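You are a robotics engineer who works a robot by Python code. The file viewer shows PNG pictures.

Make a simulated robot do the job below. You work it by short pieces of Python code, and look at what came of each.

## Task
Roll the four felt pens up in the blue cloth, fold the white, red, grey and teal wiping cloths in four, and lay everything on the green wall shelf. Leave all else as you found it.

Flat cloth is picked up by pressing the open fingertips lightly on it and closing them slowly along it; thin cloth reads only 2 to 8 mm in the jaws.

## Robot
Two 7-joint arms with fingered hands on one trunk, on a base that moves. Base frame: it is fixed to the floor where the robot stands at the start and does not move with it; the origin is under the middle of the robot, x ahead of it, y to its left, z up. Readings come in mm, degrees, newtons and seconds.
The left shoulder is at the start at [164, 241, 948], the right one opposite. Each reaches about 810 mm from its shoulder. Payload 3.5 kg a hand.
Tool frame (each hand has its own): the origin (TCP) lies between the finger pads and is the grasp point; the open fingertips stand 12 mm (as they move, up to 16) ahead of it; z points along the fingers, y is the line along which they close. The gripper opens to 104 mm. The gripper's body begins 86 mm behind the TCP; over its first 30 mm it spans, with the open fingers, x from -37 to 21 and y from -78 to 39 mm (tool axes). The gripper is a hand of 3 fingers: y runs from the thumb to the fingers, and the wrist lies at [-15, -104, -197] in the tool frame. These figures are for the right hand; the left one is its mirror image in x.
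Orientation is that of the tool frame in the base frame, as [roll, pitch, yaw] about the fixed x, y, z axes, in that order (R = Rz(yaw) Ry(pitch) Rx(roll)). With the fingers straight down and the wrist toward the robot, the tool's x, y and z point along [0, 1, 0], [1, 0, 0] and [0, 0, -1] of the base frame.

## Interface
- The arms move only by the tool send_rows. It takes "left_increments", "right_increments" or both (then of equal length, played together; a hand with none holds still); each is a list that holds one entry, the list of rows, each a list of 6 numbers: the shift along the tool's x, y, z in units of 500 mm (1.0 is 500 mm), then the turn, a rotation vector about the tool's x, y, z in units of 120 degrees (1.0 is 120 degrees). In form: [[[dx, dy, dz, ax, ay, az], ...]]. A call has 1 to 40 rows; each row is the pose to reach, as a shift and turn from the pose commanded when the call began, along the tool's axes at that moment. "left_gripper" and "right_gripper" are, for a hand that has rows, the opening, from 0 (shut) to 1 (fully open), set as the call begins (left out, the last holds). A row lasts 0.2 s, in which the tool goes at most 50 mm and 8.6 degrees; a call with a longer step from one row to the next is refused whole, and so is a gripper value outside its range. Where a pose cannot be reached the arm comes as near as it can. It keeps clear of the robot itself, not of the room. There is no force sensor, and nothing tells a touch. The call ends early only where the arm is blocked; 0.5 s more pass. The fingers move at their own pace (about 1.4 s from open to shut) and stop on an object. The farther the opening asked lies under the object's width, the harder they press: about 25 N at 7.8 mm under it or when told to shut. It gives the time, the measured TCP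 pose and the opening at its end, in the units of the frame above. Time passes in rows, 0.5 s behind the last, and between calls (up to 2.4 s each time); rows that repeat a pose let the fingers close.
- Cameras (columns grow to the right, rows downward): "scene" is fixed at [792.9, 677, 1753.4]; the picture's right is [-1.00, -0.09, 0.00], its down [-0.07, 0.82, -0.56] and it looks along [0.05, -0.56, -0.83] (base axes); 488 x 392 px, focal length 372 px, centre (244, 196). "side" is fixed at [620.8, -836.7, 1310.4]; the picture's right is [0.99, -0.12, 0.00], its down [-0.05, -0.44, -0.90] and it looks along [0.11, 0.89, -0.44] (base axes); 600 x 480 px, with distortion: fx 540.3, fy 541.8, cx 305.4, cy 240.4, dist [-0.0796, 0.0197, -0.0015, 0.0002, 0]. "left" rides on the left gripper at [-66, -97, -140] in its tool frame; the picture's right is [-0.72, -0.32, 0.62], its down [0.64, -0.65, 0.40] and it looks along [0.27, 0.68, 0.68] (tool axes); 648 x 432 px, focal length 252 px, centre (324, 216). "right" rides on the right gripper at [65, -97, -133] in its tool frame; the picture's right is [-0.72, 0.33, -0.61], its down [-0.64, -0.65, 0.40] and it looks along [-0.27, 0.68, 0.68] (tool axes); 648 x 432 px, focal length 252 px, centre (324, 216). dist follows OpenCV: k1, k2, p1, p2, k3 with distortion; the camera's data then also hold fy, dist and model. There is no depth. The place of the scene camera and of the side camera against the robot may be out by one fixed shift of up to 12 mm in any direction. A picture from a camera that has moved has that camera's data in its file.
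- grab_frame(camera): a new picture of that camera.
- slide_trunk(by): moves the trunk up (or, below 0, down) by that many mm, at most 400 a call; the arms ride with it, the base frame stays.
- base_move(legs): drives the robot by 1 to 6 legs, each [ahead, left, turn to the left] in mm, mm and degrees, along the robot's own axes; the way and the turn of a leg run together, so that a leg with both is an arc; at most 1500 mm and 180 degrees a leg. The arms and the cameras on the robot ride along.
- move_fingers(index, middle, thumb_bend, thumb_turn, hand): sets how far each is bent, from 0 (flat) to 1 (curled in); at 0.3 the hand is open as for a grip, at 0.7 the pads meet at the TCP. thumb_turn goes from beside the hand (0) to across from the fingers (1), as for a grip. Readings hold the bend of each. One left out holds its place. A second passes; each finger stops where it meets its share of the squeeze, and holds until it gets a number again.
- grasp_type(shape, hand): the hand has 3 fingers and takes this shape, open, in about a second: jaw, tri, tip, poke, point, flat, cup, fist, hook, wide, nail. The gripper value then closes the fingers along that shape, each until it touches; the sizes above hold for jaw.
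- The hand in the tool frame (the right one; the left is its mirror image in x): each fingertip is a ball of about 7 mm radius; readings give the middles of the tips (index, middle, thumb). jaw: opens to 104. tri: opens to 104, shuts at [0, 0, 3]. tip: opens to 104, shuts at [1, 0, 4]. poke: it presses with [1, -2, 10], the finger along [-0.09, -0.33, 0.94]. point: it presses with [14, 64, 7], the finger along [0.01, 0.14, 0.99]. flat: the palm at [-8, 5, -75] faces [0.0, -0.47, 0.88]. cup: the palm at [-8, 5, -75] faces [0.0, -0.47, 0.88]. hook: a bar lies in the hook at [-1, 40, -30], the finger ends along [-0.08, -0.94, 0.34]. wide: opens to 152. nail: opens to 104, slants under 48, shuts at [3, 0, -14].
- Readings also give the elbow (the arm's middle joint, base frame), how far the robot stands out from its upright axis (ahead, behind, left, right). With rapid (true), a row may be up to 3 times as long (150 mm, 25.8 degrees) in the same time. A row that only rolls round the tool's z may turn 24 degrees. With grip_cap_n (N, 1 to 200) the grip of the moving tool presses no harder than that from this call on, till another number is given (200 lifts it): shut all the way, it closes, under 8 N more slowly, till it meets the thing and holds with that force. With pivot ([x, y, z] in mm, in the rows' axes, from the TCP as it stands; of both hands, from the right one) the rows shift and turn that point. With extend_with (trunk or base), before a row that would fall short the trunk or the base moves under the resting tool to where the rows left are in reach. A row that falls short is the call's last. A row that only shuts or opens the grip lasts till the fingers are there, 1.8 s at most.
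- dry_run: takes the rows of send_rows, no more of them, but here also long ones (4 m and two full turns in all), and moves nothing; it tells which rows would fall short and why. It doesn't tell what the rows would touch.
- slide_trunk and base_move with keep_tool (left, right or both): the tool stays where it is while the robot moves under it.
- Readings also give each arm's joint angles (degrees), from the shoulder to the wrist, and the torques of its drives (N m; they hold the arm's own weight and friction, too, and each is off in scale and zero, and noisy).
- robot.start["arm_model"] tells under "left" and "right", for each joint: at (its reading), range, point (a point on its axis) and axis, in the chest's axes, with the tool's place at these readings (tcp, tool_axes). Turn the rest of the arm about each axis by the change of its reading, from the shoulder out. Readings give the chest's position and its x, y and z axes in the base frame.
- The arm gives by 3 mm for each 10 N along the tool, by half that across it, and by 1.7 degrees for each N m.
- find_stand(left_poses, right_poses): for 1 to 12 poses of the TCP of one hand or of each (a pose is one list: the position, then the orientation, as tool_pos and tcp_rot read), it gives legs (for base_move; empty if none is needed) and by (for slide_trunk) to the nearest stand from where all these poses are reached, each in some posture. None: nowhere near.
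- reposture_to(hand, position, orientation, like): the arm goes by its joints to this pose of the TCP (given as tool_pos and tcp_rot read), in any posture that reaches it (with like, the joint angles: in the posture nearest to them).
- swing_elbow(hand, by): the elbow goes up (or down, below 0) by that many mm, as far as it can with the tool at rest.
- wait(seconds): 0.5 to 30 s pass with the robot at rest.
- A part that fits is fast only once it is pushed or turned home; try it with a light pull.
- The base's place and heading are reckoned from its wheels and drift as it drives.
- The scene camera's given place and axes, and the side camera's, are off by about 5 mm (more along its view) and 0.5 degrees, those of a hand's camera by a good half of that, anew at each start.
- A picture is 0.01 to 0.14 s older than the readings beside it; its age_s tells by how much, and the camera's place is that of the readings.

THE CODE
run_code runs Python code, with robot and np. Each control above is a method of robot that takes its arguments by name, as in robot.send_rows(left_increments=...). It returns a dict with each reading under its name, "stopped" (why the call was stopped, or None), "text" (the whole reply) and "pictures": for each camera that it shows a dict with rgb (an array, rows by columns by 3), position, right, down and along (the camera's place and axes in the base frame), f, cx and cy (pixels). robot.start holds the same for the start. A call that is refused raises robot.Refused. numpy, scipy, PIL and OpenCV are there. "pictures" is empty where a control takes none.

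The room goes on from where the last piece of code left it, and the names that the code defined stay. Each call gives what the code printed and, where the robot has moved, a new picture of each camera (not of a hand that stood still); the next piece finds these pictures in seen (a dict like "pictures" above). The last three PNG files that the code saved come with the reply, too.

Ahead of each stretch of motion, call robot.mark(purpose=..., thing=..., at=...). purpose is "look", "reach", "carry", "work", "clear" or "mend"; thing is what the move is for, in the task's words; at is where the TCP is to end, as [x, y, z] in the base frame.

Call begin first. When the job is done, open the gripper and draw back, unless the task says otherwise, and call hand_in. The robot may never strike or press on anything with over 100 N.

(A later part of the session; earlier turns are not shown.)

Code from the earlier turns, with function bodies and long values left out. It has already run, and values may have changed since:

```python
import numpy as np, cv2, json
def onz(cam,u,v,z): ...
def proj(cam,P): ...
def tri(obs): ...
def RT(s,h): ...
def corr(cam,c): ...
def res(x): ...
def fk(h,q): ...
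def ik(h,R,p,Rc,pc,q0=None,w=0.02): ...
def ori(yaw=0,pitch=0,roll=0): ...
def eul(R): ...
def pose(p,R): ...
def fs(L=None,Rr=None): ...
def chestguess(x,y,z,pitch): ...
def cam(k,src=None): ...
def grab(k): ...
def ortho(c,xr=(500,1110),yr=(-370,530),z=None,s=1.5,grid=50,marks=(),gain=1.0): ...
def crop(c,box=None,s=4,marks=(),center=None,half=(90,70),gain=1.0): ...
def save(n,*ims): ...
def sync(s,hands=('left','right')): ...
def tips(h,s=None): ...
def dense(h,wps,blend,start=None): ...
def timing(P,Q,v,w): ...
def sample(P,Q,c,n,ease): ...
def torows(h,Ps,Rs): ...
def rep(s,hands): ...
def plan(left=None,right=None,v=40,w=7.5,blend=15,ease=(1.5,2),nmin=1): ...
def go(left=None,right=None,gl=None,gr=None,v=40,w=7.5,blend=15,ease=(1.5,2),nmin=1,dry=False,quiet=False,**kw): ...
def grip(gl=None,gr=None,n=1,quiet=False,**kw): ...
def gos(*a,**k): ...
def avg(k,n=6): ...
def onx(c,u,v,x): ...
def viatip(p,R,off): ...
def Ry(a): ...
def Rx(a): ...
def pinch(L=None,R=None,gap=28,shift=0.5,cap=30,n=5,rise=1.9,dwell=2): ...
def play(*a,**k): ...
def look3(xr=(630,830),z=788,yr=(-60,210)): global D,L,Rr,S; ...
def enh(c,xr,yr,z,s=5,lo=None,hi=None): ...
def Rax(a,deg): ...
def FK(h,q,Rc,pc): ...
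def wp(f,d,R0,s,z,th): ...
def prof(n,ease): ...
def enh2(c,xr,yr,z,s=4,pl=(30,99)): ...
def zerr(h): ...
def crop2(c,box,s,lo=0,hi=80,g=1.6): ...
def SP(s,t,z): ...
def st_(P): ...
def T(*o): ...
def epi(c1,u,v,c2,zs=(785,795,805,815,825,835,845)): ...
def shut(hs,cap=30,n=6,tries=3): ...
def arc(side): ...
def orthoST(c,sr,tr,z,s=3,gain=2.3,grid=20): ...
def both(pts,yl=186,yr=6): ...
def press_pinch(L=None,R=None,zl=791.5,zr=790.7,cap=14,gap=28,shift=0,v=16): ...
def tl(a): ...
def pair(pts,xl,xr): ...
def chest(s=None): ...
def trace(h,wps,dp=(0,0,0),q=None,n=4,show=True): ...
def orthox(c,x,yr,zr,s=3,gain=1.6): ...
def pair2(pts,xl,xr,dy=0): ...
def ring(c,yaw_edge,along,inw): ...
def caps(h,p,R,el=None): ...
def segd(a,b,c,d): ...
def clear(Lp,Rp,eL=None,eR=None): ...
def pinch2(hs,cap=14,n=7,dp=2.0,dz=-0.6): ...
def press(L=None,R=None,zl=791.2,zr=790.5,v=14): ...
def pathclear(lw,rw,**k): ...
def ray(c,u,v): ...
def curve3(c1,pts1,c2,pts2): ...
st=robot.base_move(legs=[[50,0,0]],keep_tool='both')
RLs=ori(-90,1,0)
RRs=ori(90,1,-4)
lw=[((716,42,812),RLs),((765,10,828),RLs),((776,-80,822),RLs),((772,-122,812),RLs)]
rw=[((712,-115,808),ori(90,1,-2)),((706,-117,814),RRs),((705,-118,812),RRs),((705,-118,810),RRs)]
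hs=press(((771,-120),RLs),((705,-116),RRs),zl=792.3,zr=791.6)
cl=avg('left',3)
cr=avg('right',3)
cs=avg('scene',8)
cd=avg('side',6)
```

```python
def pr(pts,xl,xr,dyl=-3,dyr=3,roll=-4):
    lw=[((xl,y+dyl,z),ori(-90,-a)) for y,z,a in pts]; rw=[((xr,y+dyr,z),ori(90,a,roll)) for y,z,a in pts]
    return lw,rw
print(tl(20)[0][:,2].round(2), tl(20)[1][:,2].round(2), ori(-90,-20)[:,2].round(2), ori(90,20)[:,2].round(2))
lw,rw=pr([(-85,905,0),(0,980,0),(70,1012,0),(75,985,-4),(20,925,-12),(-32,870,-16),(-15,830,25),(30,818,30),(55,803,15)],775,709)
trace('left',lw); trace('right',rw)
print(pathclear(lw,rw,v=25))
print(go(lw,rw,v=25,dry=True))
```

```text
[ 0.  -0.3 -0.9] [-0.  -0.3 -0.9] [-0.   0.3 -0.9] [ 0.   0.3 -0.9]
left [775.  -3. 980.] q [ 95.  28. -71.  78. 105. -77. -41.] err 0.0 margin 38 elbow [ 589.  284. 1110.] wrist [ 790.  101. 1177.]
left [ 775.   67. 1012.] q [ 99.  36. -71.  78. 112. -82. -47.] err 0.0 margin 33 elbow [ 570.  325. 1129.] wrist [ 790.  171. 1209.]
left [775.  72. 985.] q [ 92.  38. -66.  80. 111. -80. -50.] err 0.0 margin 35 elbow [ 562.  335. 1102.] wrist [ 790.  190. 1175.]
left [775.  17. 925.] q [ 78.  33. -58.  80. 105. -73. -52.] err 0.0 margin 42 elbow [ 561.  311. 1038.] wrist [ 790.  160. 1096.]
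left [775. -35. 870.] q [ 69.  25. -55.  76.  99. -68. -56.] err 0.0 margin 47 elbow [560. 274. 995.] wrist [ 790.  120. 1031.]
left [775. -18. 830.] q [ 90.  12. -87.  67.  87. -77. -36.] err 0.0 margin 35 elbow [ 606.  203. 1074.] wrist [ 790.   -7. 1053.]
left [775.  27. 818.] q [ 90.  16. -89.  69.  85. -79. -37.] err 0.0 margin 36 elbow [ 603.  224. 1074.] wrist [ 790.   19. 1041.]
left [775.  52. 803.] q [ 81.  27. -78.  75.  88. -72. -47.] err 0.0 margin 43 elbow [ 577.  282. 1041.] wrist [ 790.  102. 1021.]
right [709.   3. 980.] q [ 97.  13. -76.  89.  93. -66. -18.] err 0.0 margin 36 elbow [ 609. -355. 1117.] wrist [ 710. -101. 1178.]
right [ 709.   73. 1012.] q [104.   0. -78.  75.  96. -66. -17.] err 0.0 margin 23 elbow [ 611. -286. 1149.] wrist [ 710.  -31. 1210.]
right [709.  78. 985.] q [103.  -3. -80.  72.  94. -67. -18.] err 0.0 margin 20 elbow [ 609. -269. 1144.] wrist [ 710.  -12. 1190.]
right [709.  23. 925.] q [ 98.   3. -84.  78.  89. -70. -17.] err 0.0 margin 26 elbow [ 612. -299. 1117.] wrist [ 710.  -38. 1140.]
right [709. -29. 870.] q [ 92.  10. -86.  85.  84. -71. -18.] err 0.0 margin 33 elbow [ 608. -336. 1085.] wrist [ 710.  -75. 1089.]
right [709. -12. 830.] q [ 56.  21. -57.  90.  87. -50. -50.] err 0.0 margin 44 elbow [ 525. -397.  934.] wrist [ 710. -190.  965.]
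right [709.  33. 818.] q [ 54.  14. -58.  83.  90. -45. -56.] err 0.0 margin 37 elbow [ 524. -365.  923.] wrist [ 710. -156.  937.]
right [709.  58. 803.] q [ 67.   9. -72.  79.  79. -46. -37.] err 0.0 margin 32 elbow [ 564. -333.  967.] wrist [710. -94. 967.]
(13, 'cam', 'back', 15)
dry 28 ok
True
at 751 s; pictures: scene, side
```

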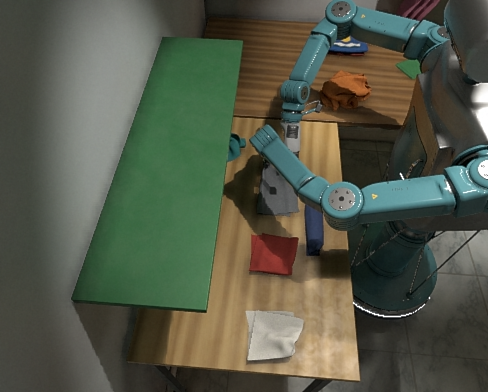

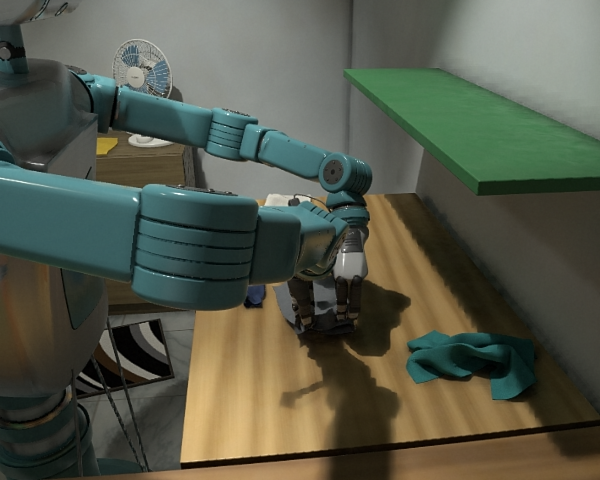

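```python
lw,rw=pr([(-95,905,0),(-50,980,0),(-30,1018,0)],776,709)
lw2,rw2=pr([(-30,992,0),(28,930,-4),(82,878,-10),(62,830,-30),(10,818,-32),(0,803,-18)],776,709)
trace('left',lw+lw2); trace('right',rw+rw2)
print(pathclear(lw+lw2,rw+rw2,v=25))
print(go(lw+lw2,rw+rw2,v=25,dry=True))
robot.mark(purpose='work',thing='grey cloth, second fold: lift the strip to hang',at=[776,-33,1018])
gos(lw,rw,v=22)
cl=avg('left',2); cr=avg('right',2); cs=avg('scene',3); cd=avg('side',3)
print(st['left_fingertips'],st['right_fingertips'])
save('b', crop(cd,(240,130,400,380),s=3.5,gain=1.3), crop(cl,(260,180,560,432),s=3,gain=1.6), crop(cr,(120,180,400,432),s=3,gain=1.6))
```

```text
left [776. -53. 980.] q [ 96.  20. -71.  74. 103. -75. -38.] err 0.0 margin 40 elbow [ 602.  247. 1111.] wrist [ 791.   51. 1177.]
left [ 776.  -33. 1018.] q [100.  23. -71.  74. 107. -78. -38.] err 0.0 margin 37 elbow [ 600.  259. 1134.] wrist [ 791.   71. 1215.]
left [776. -33. 992.] q [ 97.  23. -71.  76. 105. -77. -39.] err 0.0 margin 38 elbow [ 598.  261. 1118.] wrist [ 791.   71. 1189.]
left [776.  25. 930.] q [ 85.  33. -66.  80. 104. -74. -48.] err 0.0 margin 41 elbow [ 571.  309. 1068.] wrist [ 791.  143. 1120.]
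left [776.  79. 878.] q [ 73.  38. -57.  77. 106. -75. -62.] err 0.0 margin 40 elbow [ 540.  335. 1024.] wrist [ 791.  216. 1054.]
left [776.  59. 830.] q [ 55.  29. -35.  65. 109. -78. -81.] err 0.0 margin 37 elbow [516. 300. 951.] wrist [791. 248. 949.]
left [776.   7. 818.] q [ 54.  23. -35.  64. 106. -74. -80.] err 0.0 margin 41 elbow [520. 270. 937.] wrist [791. 200. 930.]
left [776.  -3. 803.] q [ 60.  25. -49.  69.  99. -69. -69.] err 0.0 margin 46 elbow [537. 275. 960.] wrist [791. 157. 958.]
right [709. -47. 980.] q [ 96.  22. -74.  95.  95. -68. -20.] err 0.0 margin 45 elbow [ 599. -400. 1112.] wrist [ 710. -151. 1178.]
right [ 709.  -27. 1018.] q [101.  18. -74.  91.  98. -70. -19.] err 0.0 margin 41 elbow [ 605. -379. 1138.] wrist [ 710. -131. 1216.]
right [709. -27. 992.] q [ 98.  18. -75.  92.  95. -68. -19.] err 0.0 margin 41 elbow [ 605. -381. 1122.] wrist [ 710. -131. 1190.]
right [709.  31. 930.] q [ 94.   6. -80.  82.  88. -65. -17.] err 0.0 margin 29 elbow [ 611. -319. 1100.] wrist [ 710.  -59. 1135.]
right [709.  85. 878.] q [ 92.  -8. -84.  65.  84. -66. -20.] err 0.0 margin 15 elbow [ 600. -241. 1085.] wrist [ 710.   16. 1091.]
right [709.  65. 830.] q [ 90. -23. -90.  43.  80. -78. -26.] err 0.5 margin 0 elbow [ 571. -169. 1079.] wrist [ 710.   73. 1054.]
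right [709.  13. 818.] q [ 89. -12. -91.  58.  78. -79. -21.] err 0.0 margin 11 elbow [ 593. -223. 1070.] wrist [ 710.   29. 1041.]
right [709.   3. 803.] q [ 84.   1. -86.  74.  75. -69. -21.] err 0.0 margin 24 elbow [ 598. -291. 1041.] wrist [ 710.  -35. 1023.]
(13, 'cam', 'back', 16)
dry 23 ok
True
left p [ 776.   -33.  1017.9] err [-0.   0.  -0.1] rot err 0.2 w 0.0 q [100, 23, -70, 74, 106, -78, -38] tipz [1014.4 1013.9 1013.8]
right p [ 709.7  -26.7 1017.8] err [ 0.7  0.3 -0.2] rot err 0.3 w 0.0 q [121, 19, -101, 91, 121, -50, -26] tipz [1014.6 1014.4 1014.9]
[[-5.2, 2.6, 3.5], [9.8, 0.9, 4.0], [-0.8, -12.0, 4.1]] [[7.3, -2.0, 2.7], [-11.5, 1.8, 4.3], [-3.5, -15.0, 3.1]]
at 755 s; pictures: scene, right, left, side
```

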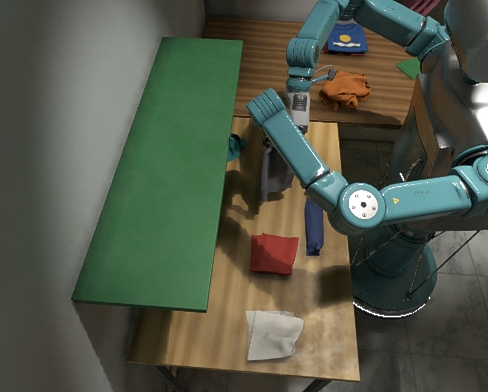

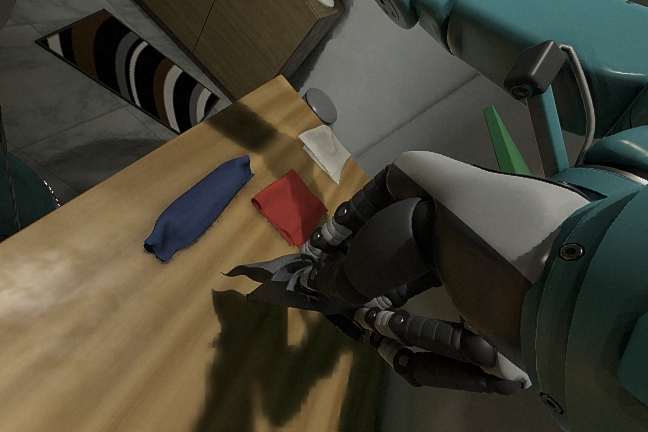

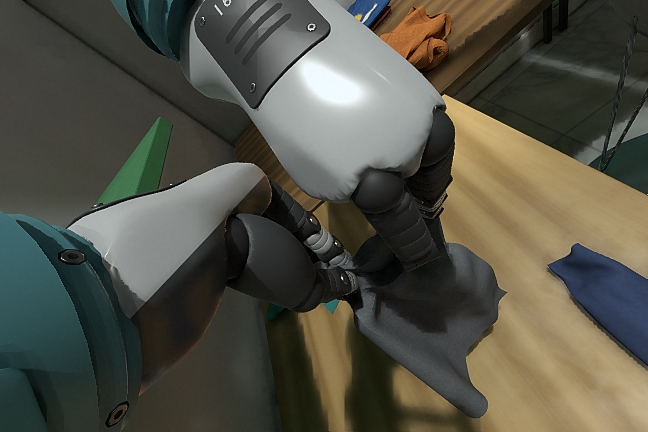

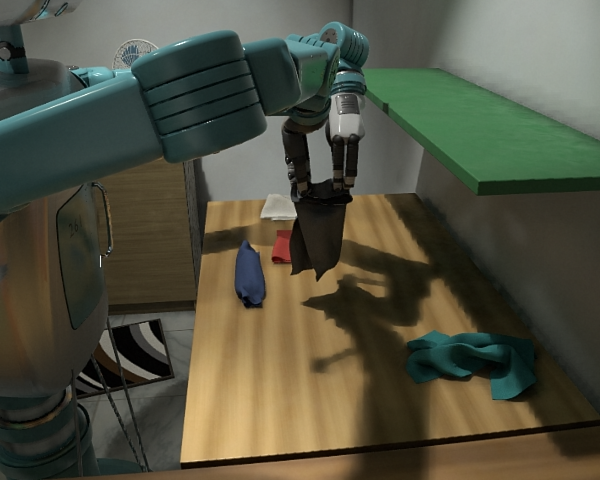

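```python
cl=avg('left',2); cr=avg('right',2); cs=avg('scene',3); cd=avg('side',3)
save('b', crop(cd,(260,160,380,330),s=5,gain=1.8), crop(cl,(320,200,560,432),s=3.5,gain=1.6))
save('a', crop(cr,(180,200,400,400),s=4,gain=1.8), crop(cs,(240,120,330,230),s=7,gain=1.6))
```

```text
at 756 s; pictures: b.png, a.png
```

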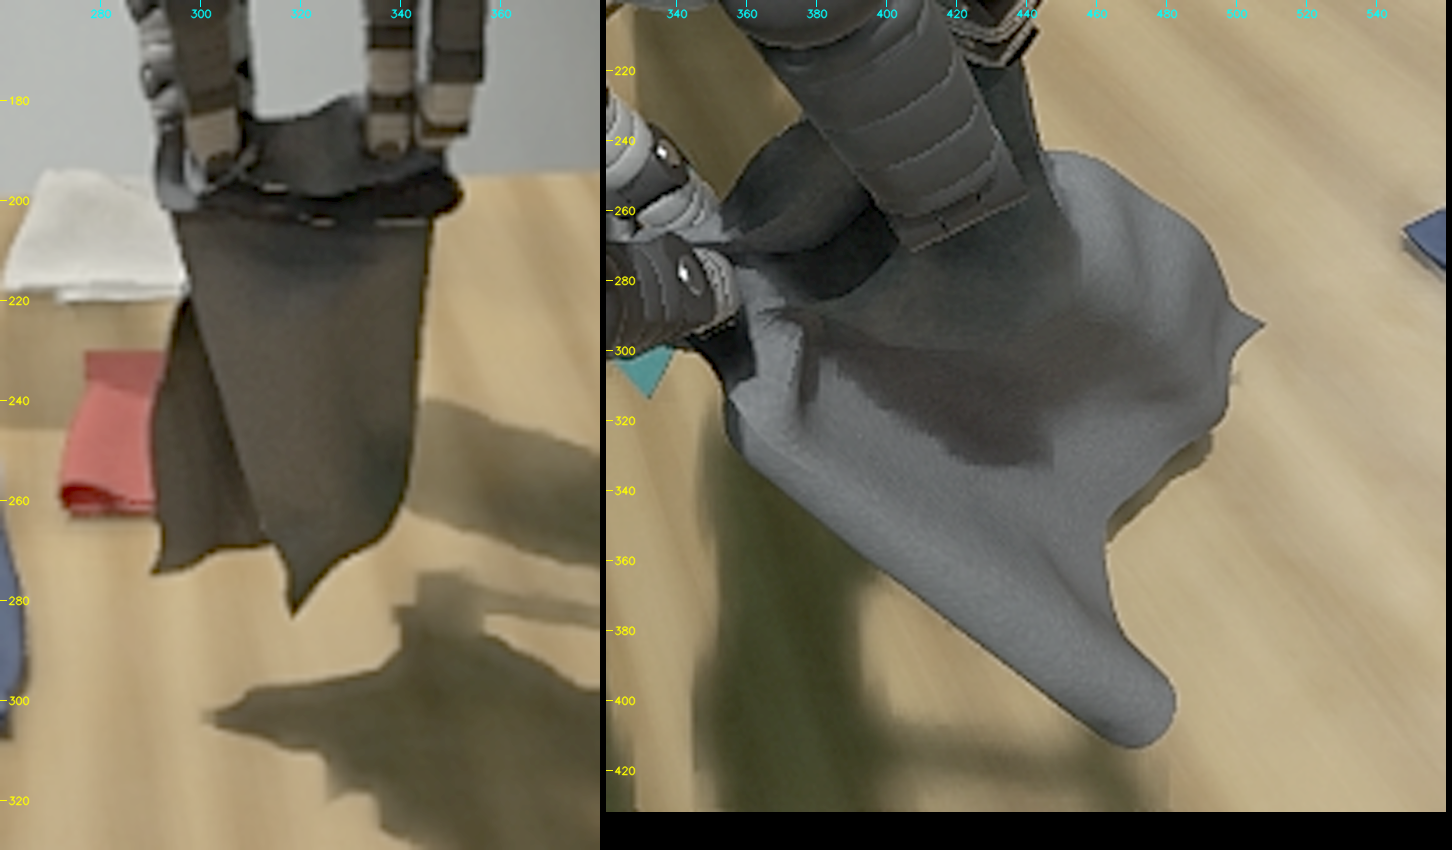

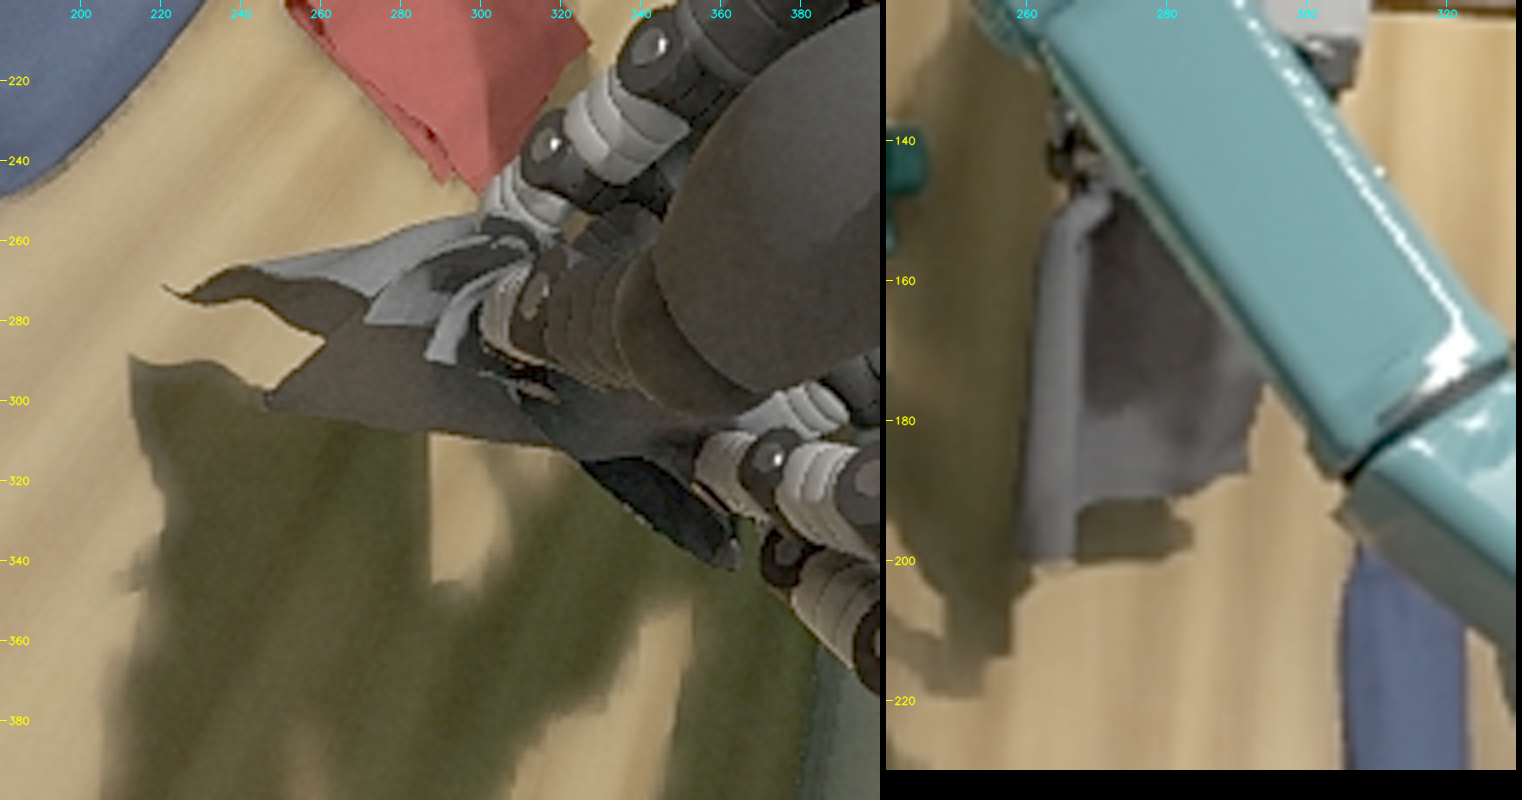

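```python
print('top corner');T((cl,508,293),(cr,221,271),(cd,290,274.5))
print('low corner');T((cr,246,302),(cd,318.5,283))
print('flute');T((cl,476,410),(cs,263,200.5));T((cl,476,410),(cd,337,266))
```

```text
top corner
[692.4  -4.3 839.2] s,t,z [ 641.  -260.9  839.2] [1.4, 1.8, 0.5]
low corner
[744.4  -8.1 820.2] s,t,z [ 687.8 -283.7  820.2] [1.1, 1.1]
flute
[780.7  61.4 852.5] s,t,z [ 747.3 -232.7  852.5] [0.9, 0.9]
[790.   61.4 814. ] s,t,z [ 755.9 -236.1  814. ] [0.8, 0.8]
at 756 s; pictures: none, as the robot has not moved
```

```python
robot.mark(purpose='work',thing='grey cloth, second fold: lay the lower half',at=[776,-70,868])
lw,rw=pr([(20,1012,0),(62,1000,0),(58,980,-3),(0,925,-6),(-70,868,-8)],778,710)
print(pathclear(lw,rw,v=20))
gos(lw,rw,v=20,blend=10)
cl=avg('left',2); cr=avg('right',2); cs=avg('scene',6); cd=avg('side',3)
save('a', ortho(cs,(620,860),(-160,150),z=785,s=2.5,grid=20,gain=1.4), ortho(cl,(620,860),(-160,150),z=785,s=2.5,grid=20,gain=1.4))
save('b', crop(cs,(245,150,330,240),s=9,gain=1.4), crop(cd,(260,220,380,350),s=6,gain=1.6))
```

```text
(14, 'cam', 'back', 0)
left p [778.1 -73.4 868.5] err [ 0.1 -0.4  0.5] rot err 0.2 w 0.0 q [82, 21, -74, 72, 103, -61, -49] tipz [865.4 864.6 862.3]
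right p [710.6 -67.4 867.8] err [ 0.6 -0.4 -0.2] rot err 0.4 w 0.0 q [113, 18, -116, 94, 110, -39, -26] tipz [864.9 864.1 867. ]
at 759 s; pictures: scene, right, left, side, a.png, b.png
```

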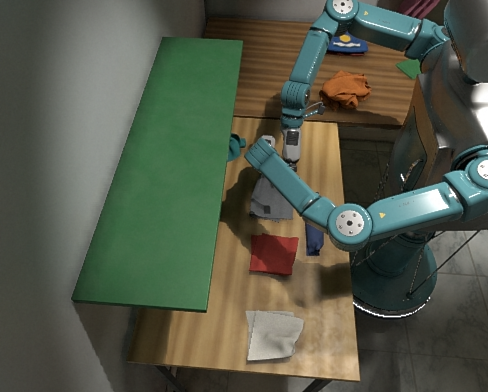

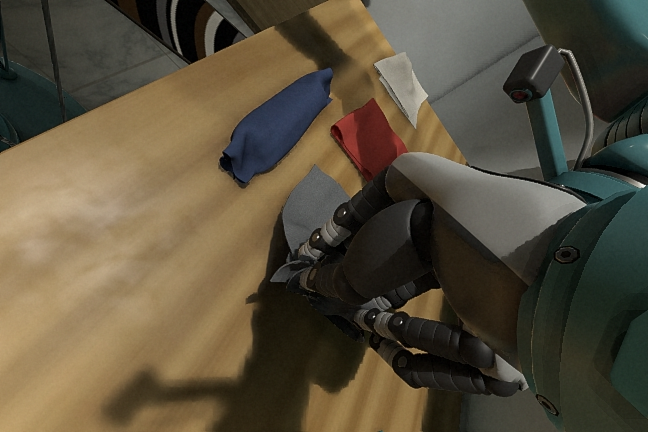

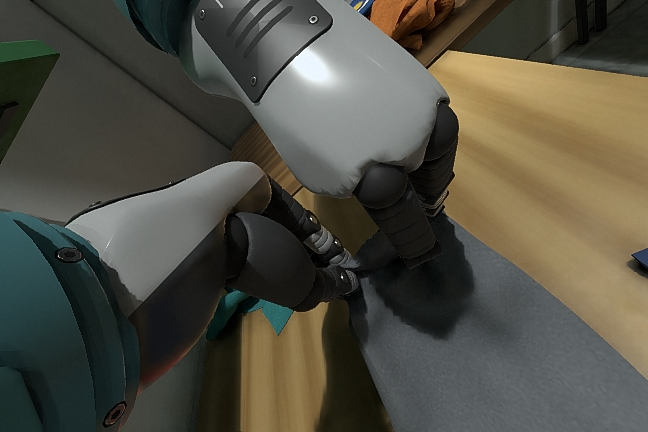

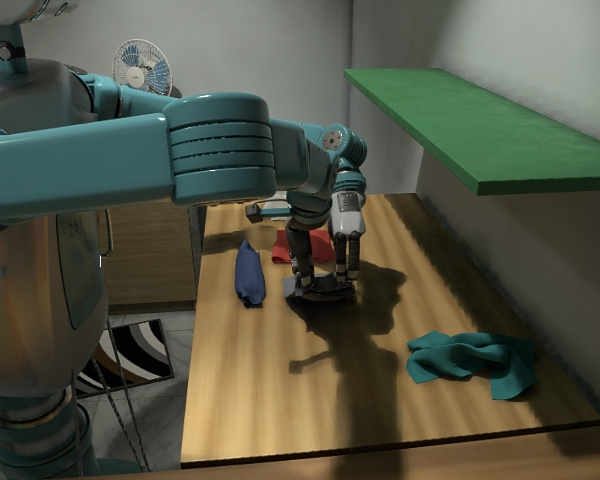

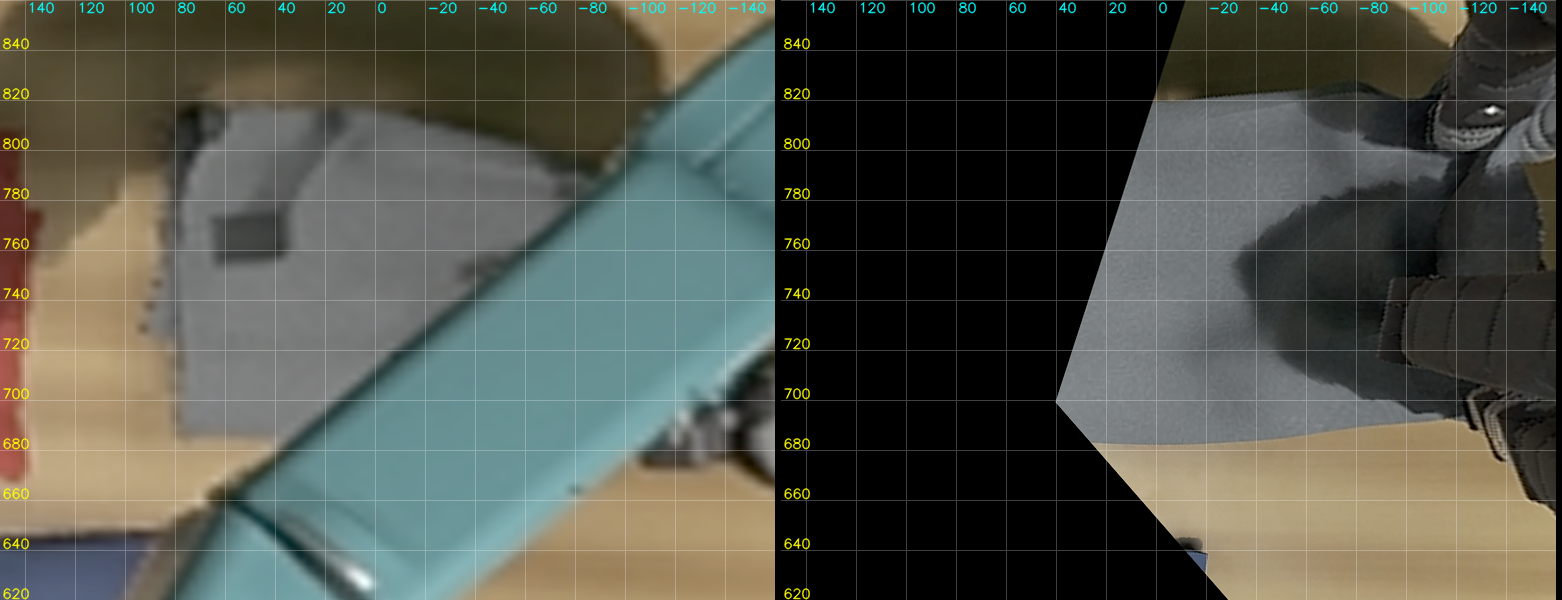

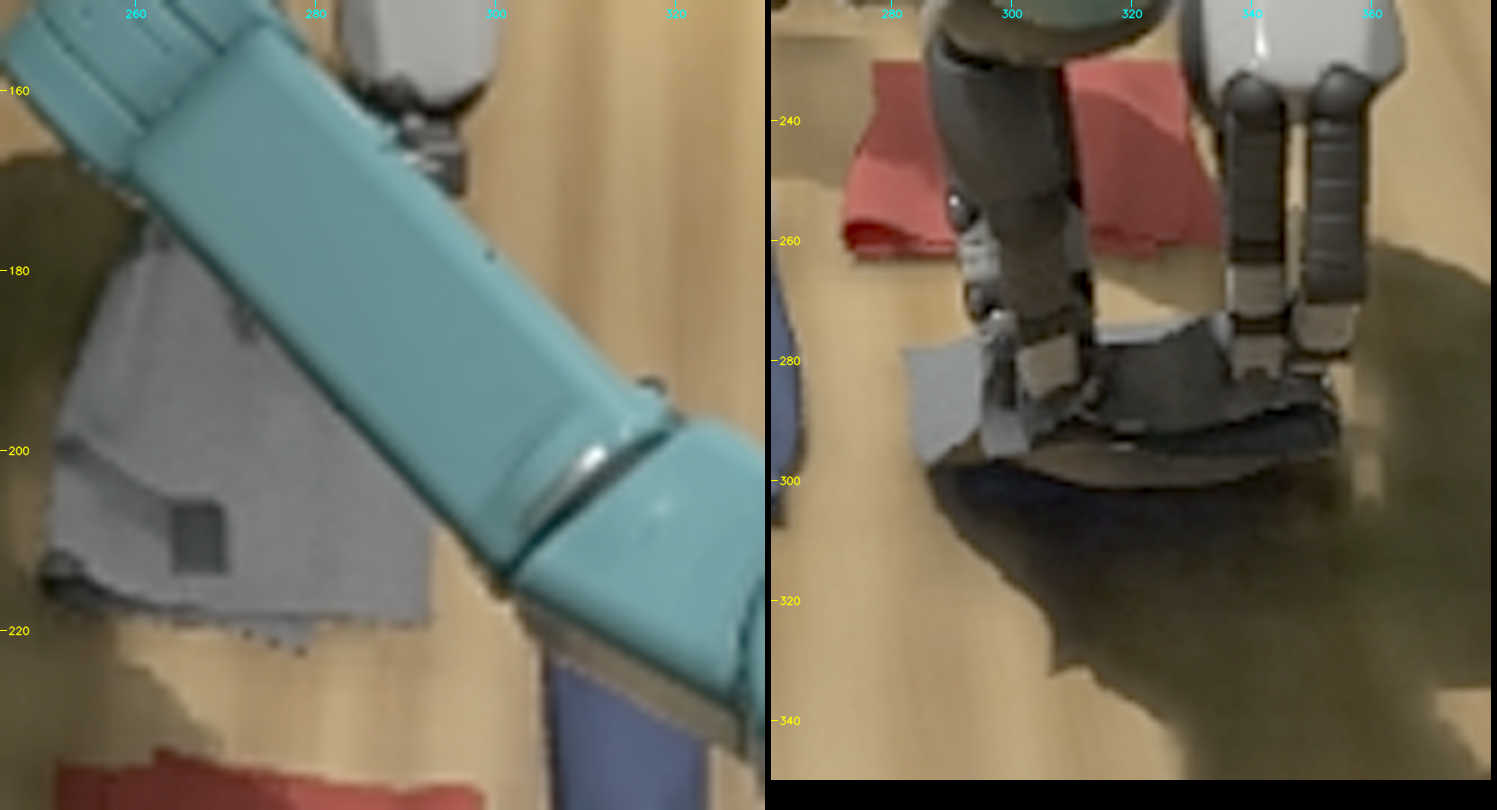

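```python
robot.mark(purpose='mend',thing='grey cloth, layers out of line',at=[778,-118,797])
lw,rw=pr([(-100,835,-18),(-112,812,-18),(-110,797.5,0)],778,710)
gos(lw,rw,v=18,blend=6)
print(zerr('left'),zerr('right'))
lw,rw=pr([(-124,796.5,0)],778,710)
gos(lw,rw,gl=42,gr=42,nmin=4,ease=(1,1))
print(zerr('left'),zerr('right'))
cl=avg('left',2); cr=avg('right',2); cs=avg('scene',6); cd=avg('side',3)
save('a', ortho(cs,(620,860),(-190,150),z=785,s=2.3,grid=20,gain=1.4), ortho(cr,(620,860),(-190,150),z=785,s=2.3,grid=20,gain=1.4))
save('b', crop(cr,(220,100,420,400),s=3,gain=1.6), crop(cd,(260,240,380,380),s=6,gain=1.6))
```

```text
left p [ 777.8 -113.5  798.8] err [-0.2 -0.5  1.3] rot err 0.1 w 0.0 q [81, 9, -81, 60, 97, -58, -49] tipz [795.3 794.8 794.2]
right p [ 710.6 -106.7  798. ] err [0.6 0.3 0.5] rot err 0.3 w 0.0 q [101, 28, -116, 94, 109, -30, -40] tipz [794.8 794.5 795.1]
1.2999999999999545 0.5
left p [ 778.3 -127.3  797.1] err [ 0.3 -0.3  0.6] rot err 0.2 w 41.7 q [81, 6, -81, 57, 97, -58, -49] tipz [793.5 792.8 794.4]
right p [ 710.2 -120.9  796.5] err [0.2 0.1 0. ] rot err 0.1 w 43.1 q [100, 30, -115, 95, 110, -31, -42] tipz [791.4 793.1 793.7]
0.6000000000000227 0.0
at 763 s; pictures: scene, right, left, side, a.png, b.png
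```

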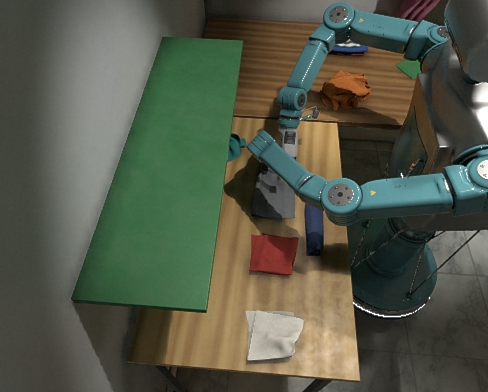

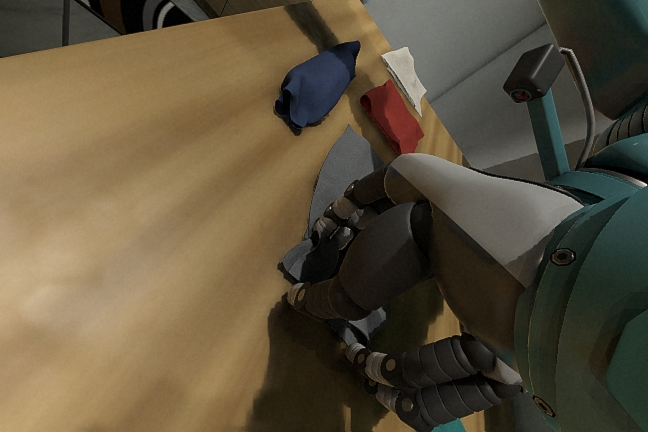

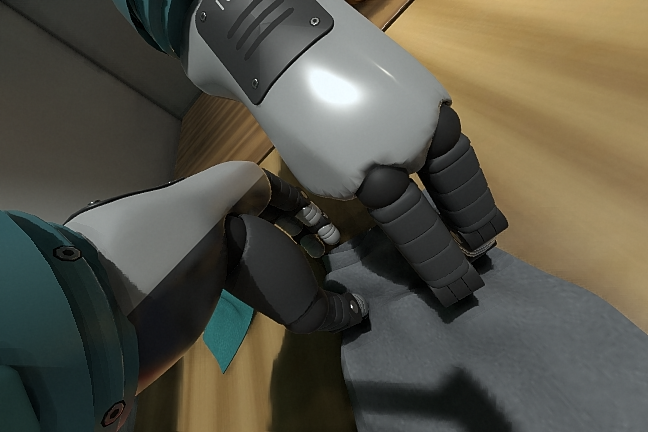

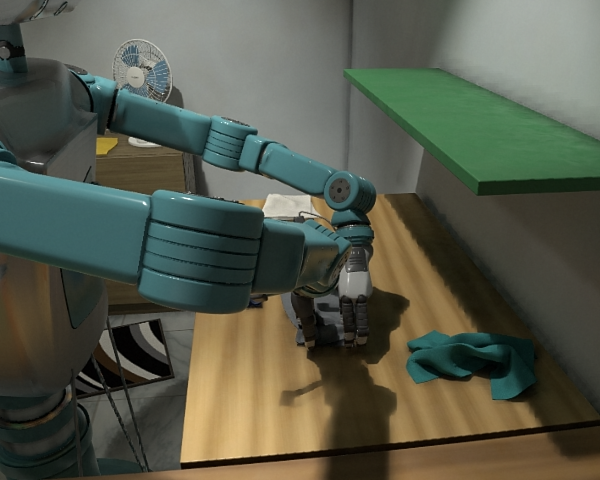

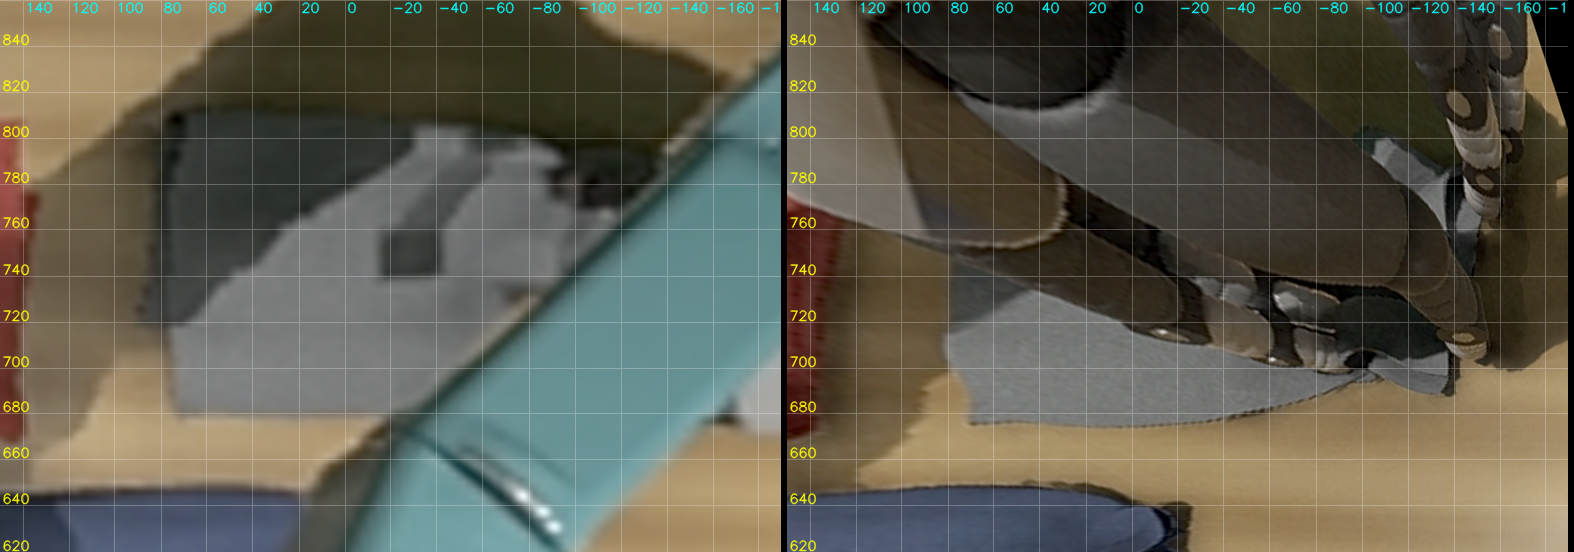

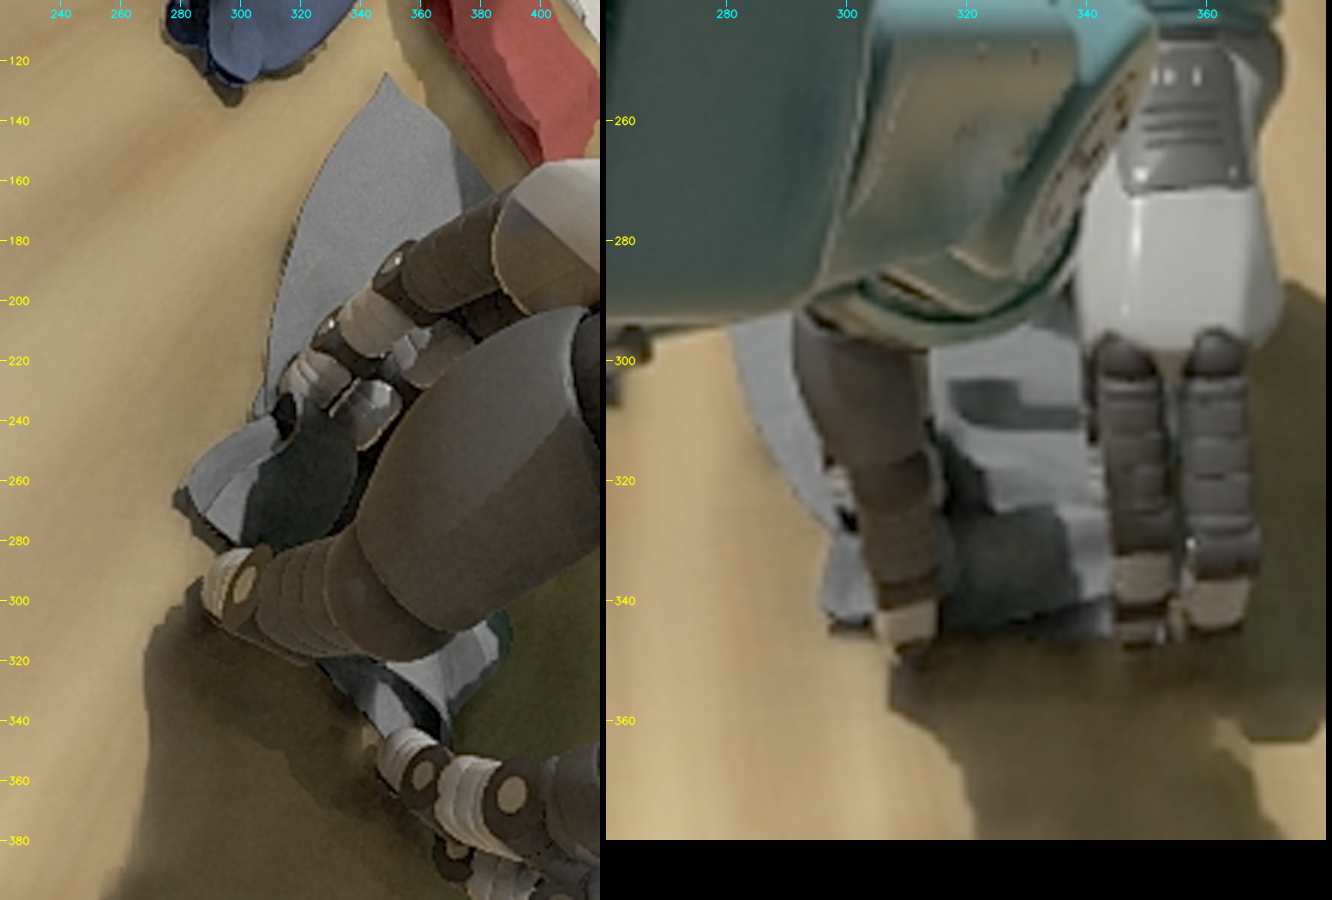

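```python
print(st['left_fingertips'], st['right_fingertips'])
RLd=ori(-90,16); RRp=ori(84,1.5,-10)
def tipoff(R,t): return R@np.array(t,float)
thL=tipoff(RLd,[0.3,-16,3.5]); print('L thumb off',thL.round(1),'fingers',tipoff(RLd,[-6,15,4.5]).round(1))
for t in ([6.5,25,4.2],[-11,25,3.8],[-0.3,-25.5,3.3]): print(tipoff(RRp,t).round(1))
pL0=np.array([724,84,789.])-thL; pL1=np.array([686,84,789.])-thL
for y in (-20,-30,-40):
    pR=np.array([686,y,793.])
    print(y,clear((pL0,RLd),(pR,RRp)),clear((pL1,RLd),(pR,RRp)))
trace('left',[(pL0,RLd),(pL0,RLd),(pL1,RLd)]);
```

```text
[[-6.0, 28.2, 3.7], [10.7, 28.4, 4.3], [0.4, -29.7, 2.6]] [[6.0, 27.3, 4.7], [-10.8, 28.5, 4.2], [-0.8, -30.1, 2.8]]
L thumb off [ 0.3 14.4 -7.8] fingers [ -6.  -15.7  -0.2]
[-3.  25.6 -4.6]
[14.  23.7 -1.2]
[ -1.8 -25.4  -3.9]
-20 (4, 'f2', 'f2') (-29, 'f2', 'f2')
-30 (7, 'f2', 'f2') (-20, 'f2', 'f2')
-40 (12, 'f2', 'f2') (-10, 'f2', 'f2')
left [723.7  69.6 796.8] q [ 52.  40. -46.  85. 102. -69. -68.] err 0.0 margin 46 elbow [486. 344. 958.] wrist [739. 224. 958.]
left [685.7  69.6 796.8] q [ 46.  44. -44.  96. 100. -65. -64.] err 0.0 margin 48 elbow [459. 365. 955.] wrist [701. 224. 958.]
at 763 s; pictures: none, as the robot has not moved
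```

```python
RLd=ori(-5,12)
thL=tipoff(RLd,[0.3,-16,3.5]); print('L thumb off',thL.round(1),'fingers',tipoff(RLd,[-6,15,4.5]).round(1))
pL0=np.array([724,84,789.])-thL; pL1=np.array([686,84,789.])-thL
for y in (-20,-30,-40):
    pR=np.array([686,y,793.])
    print(y,clear((pL0,RLd),(pR,RRp)),clear((pL1,RLd),(pR,RRp)))
lw=[((778,-127,825),ori(-90,0)),((778,-40,840),ori(-85,2)),((765,50,840),ori(-50,8)),((pL0[0],pL0[1],818),RLd)]
rw=[((710,-121,822),ori(90,0,-4)),((700,-121,830),ori(90,0,-6)),((690,-85,826),ori(87,1,-8)),((686,-35,812),RRp)]
print(pathclear(lw,rw,v=35))
trace('left',lw);trace('right',rw);
```

```text
L thumb off [-14.8   1.6  -6.8] fingers [15.  -7.3 -1.3]
-20 (19, 'cam', 'back') (17, 'back', 'back')
-30 (21, 'cam', 'back') (26, 'back', 'back')
-40 (25, 'cam', 'back') (36, 'back', 'back')
(14, 'back', 'flange', 0)
left [778. -40. 840.] q [ 76.  23. -68.  76.  90. -65. -42.] err 0.0 margin 46 elbow [ 576.  260. 1019.] wrist [ 783.   72. 1033.]
left [765.  50. 840.] q [ 63.  45. -61. 105.  63. -52.   3.] err 0.0 margin 39 elbow [501. 363. 999.] wrist [ 692.  160. 1021.]
left [738.8  82.4 818. ] q [ 55.  45. -67. 123.  13. -76.  68.] err 0.0 margin 21 elbow [479. 363. 972.] wrist [598. 110. 989.]
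right [ 700. -121.  830.] q [ 72.  34. -71. 102.  80. -61. -32.] err 0.0 margin 42 elbow [ 544. -461. 1010.] wrist [ 694. -225. 1028.]
right [690. -85. 826.] q [ 70.  30. -73. 105.  70. -59. -22.] err 0.0 margin 39 elbow [ 549. -443.  999.] wrist [ 672. -192. 1021.]
right [686. -35. 812.] q [ 69.  23. -75. 103.  59. -58. -12.] err 0.0 margin 41 elbow [ 558. -403.  984.] wrist [ 655. -142. 1006.]
at 763 s; pictures: none, as the robot has not moved
```

```python
robot.mark(purpose='mend',thing='grey cloth, square the free end',at=[float(pL0[0]),float(pL0[1]),818])
gos(lw[:1],rw[:1],v=30)
gos(lw[1:],rw[1:],gl=17,gr=36,v=35,w=8)
cl=avg('left',2); cr=avg('right',2); cs=avg('scene',6); cd=avg('side',3)
print(tips('left'),tips('right'))
save('a', ortho(cl,(640,840),(-190,130),z=784,s=2.4,grid=20,gain=1.5), ortho(cr,(640,840),(-190,130),z=784,s=2.4,grid=20,gain=1.5))
save('b', ortho(cs,(640,840),(-190,130),z=784,s=2.4,grid=20,gain=1.5), crop(cd,(260,240,380,380),s=4,gain=1.6))
```

```text
left p [ 778.6 -127.2  824.9] err [ 0.6 -0.2 -0.1] rot err 0.1 w 41.4 q [83, 7, -80, 60, 97, -60, -46] tipz [821.2 820.6 821.7]
right p [ 710.4 -120.7  821.6] err [ 0.4  0.3 -0.4] rot err 0.1 w 43.4 q [103, 31, -114, 97, 110, -33, -40] tipz [816.5 818.9 818.8]
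left p [739.1  82.5 818.2] err [0.3 0.1 0.2] rot err 0.2 w 17.1 q [60, 46, -73, 124, 14, -75, 72] tipz [818.3 817.7 811.9]
right p [686.2 -34.8 811.8] err [ 0.2  0.2 -0.2] rot err 0.4 w 33.6 q [105, 18, -119, 103, 68, -25, 12] tipz [807.4 809.5 808.7]
[[754.4  74.6 818.3]
 [756.6  91.6 817.7]
 [723.8  83.3 811.9]] [[684.1  -9.6 807.4]
 [700.8 -11.3 809.5]
 [684.4 -59.4 808.7]]
at 767 s; pictures: scene, right, left, side, a.png, b.png
```

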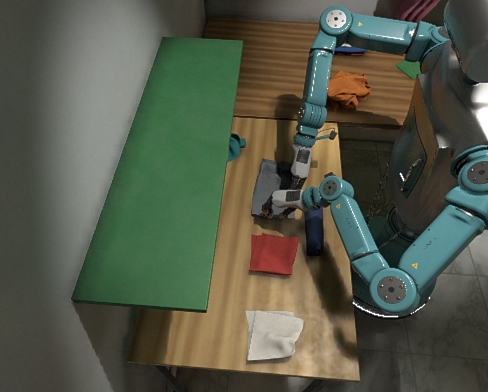

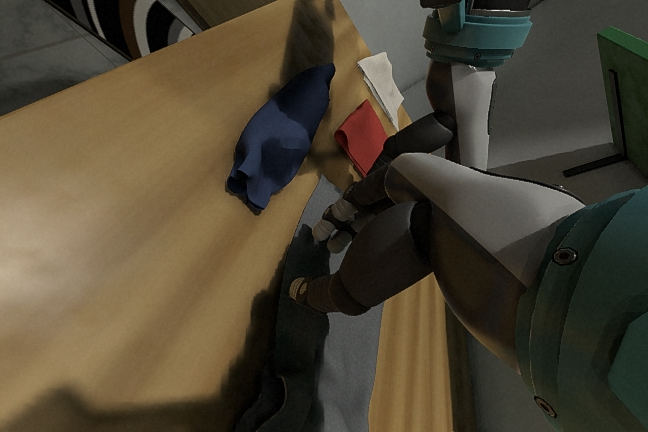

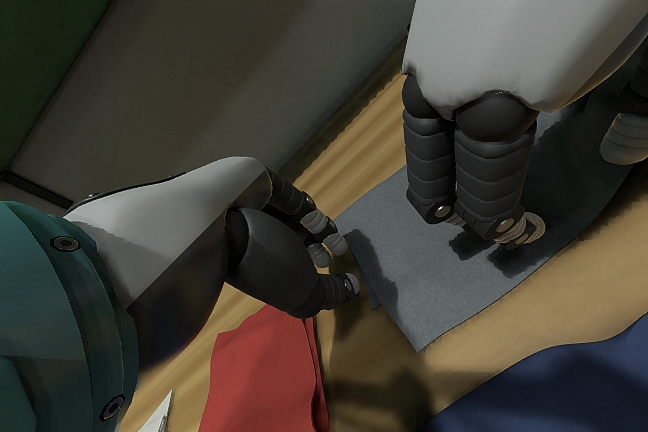

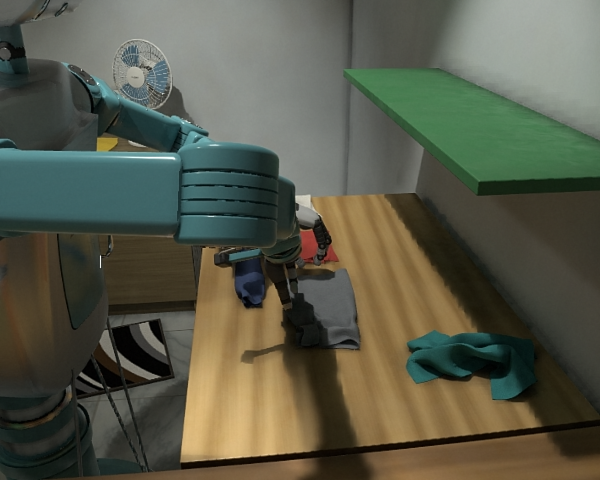

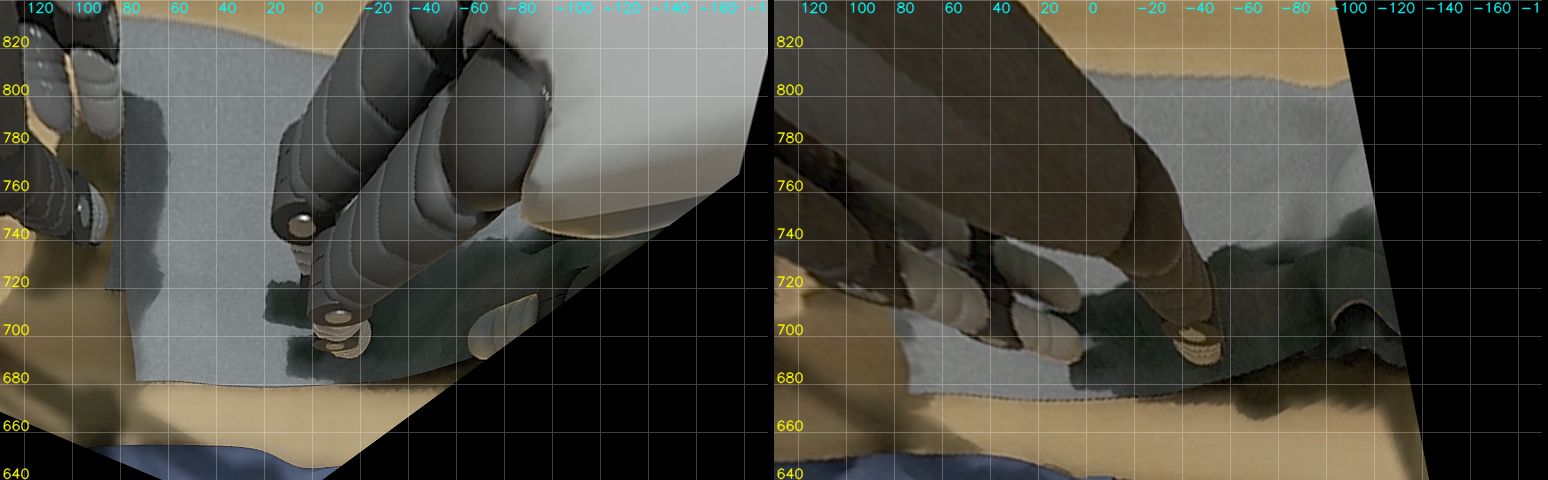

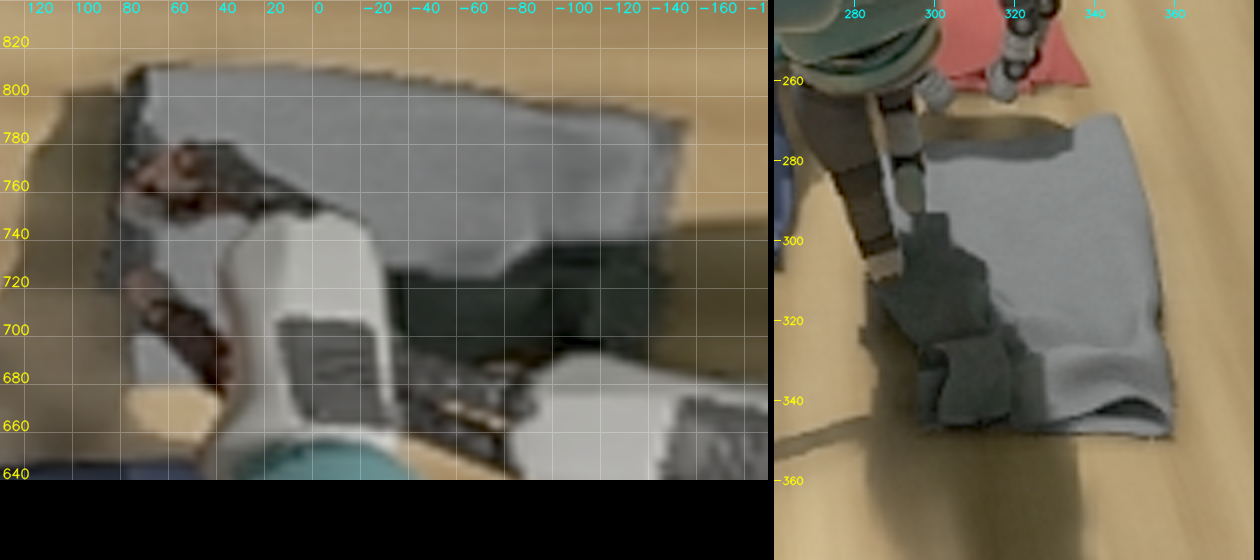

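```python
RRp=ori(91,3,-10)
pl=np.array([738.8,83.0])
gos([((*pl,800),RLd),((*pl,794.0),RLd)],[((688,-35,798),RRp),((688,-35,791.3),RRp)],v=10,blend=0)
print(zerr('left'),zerr('right'),tips('left'),tips('right'))
cl=avg('left',2); cr=avg('right',2)
save('a', ortho(cl,(640,840),(-100,130),z=784,s=3.2,grid=20,gain=1.5), crop(cl,(300,220,460,380),s=4,gain=1.8))
```

```text
left p [739.   82.9 796.1] err [ 0.2 -0.1  2.1] rot err 0.2 w 17.1 q [58, 46, -74, 121, 10, -72, 73] tipz [796.2 795.6 789.6]
right p [687.7 -34.9 793.9] err [-0.3  0.1  2.6] rot err 0.3 w 34.7 q [103, 18, -121, 98, 84, -18, -10] tipz [790.1 792.3 790.2]
2.1000000000000227 2.6000000000000227 [[754.3  75.  796.2]
 [756.5  91.9 795.6]
 [725.1  83.3 789.6]] [[682.6 -10.1 790.1]
 [699.4  -9.7 792.3]
 [688.9 -59.4 790.2]]
at 768 s; pictures: scene, right, left, side, a.png
```

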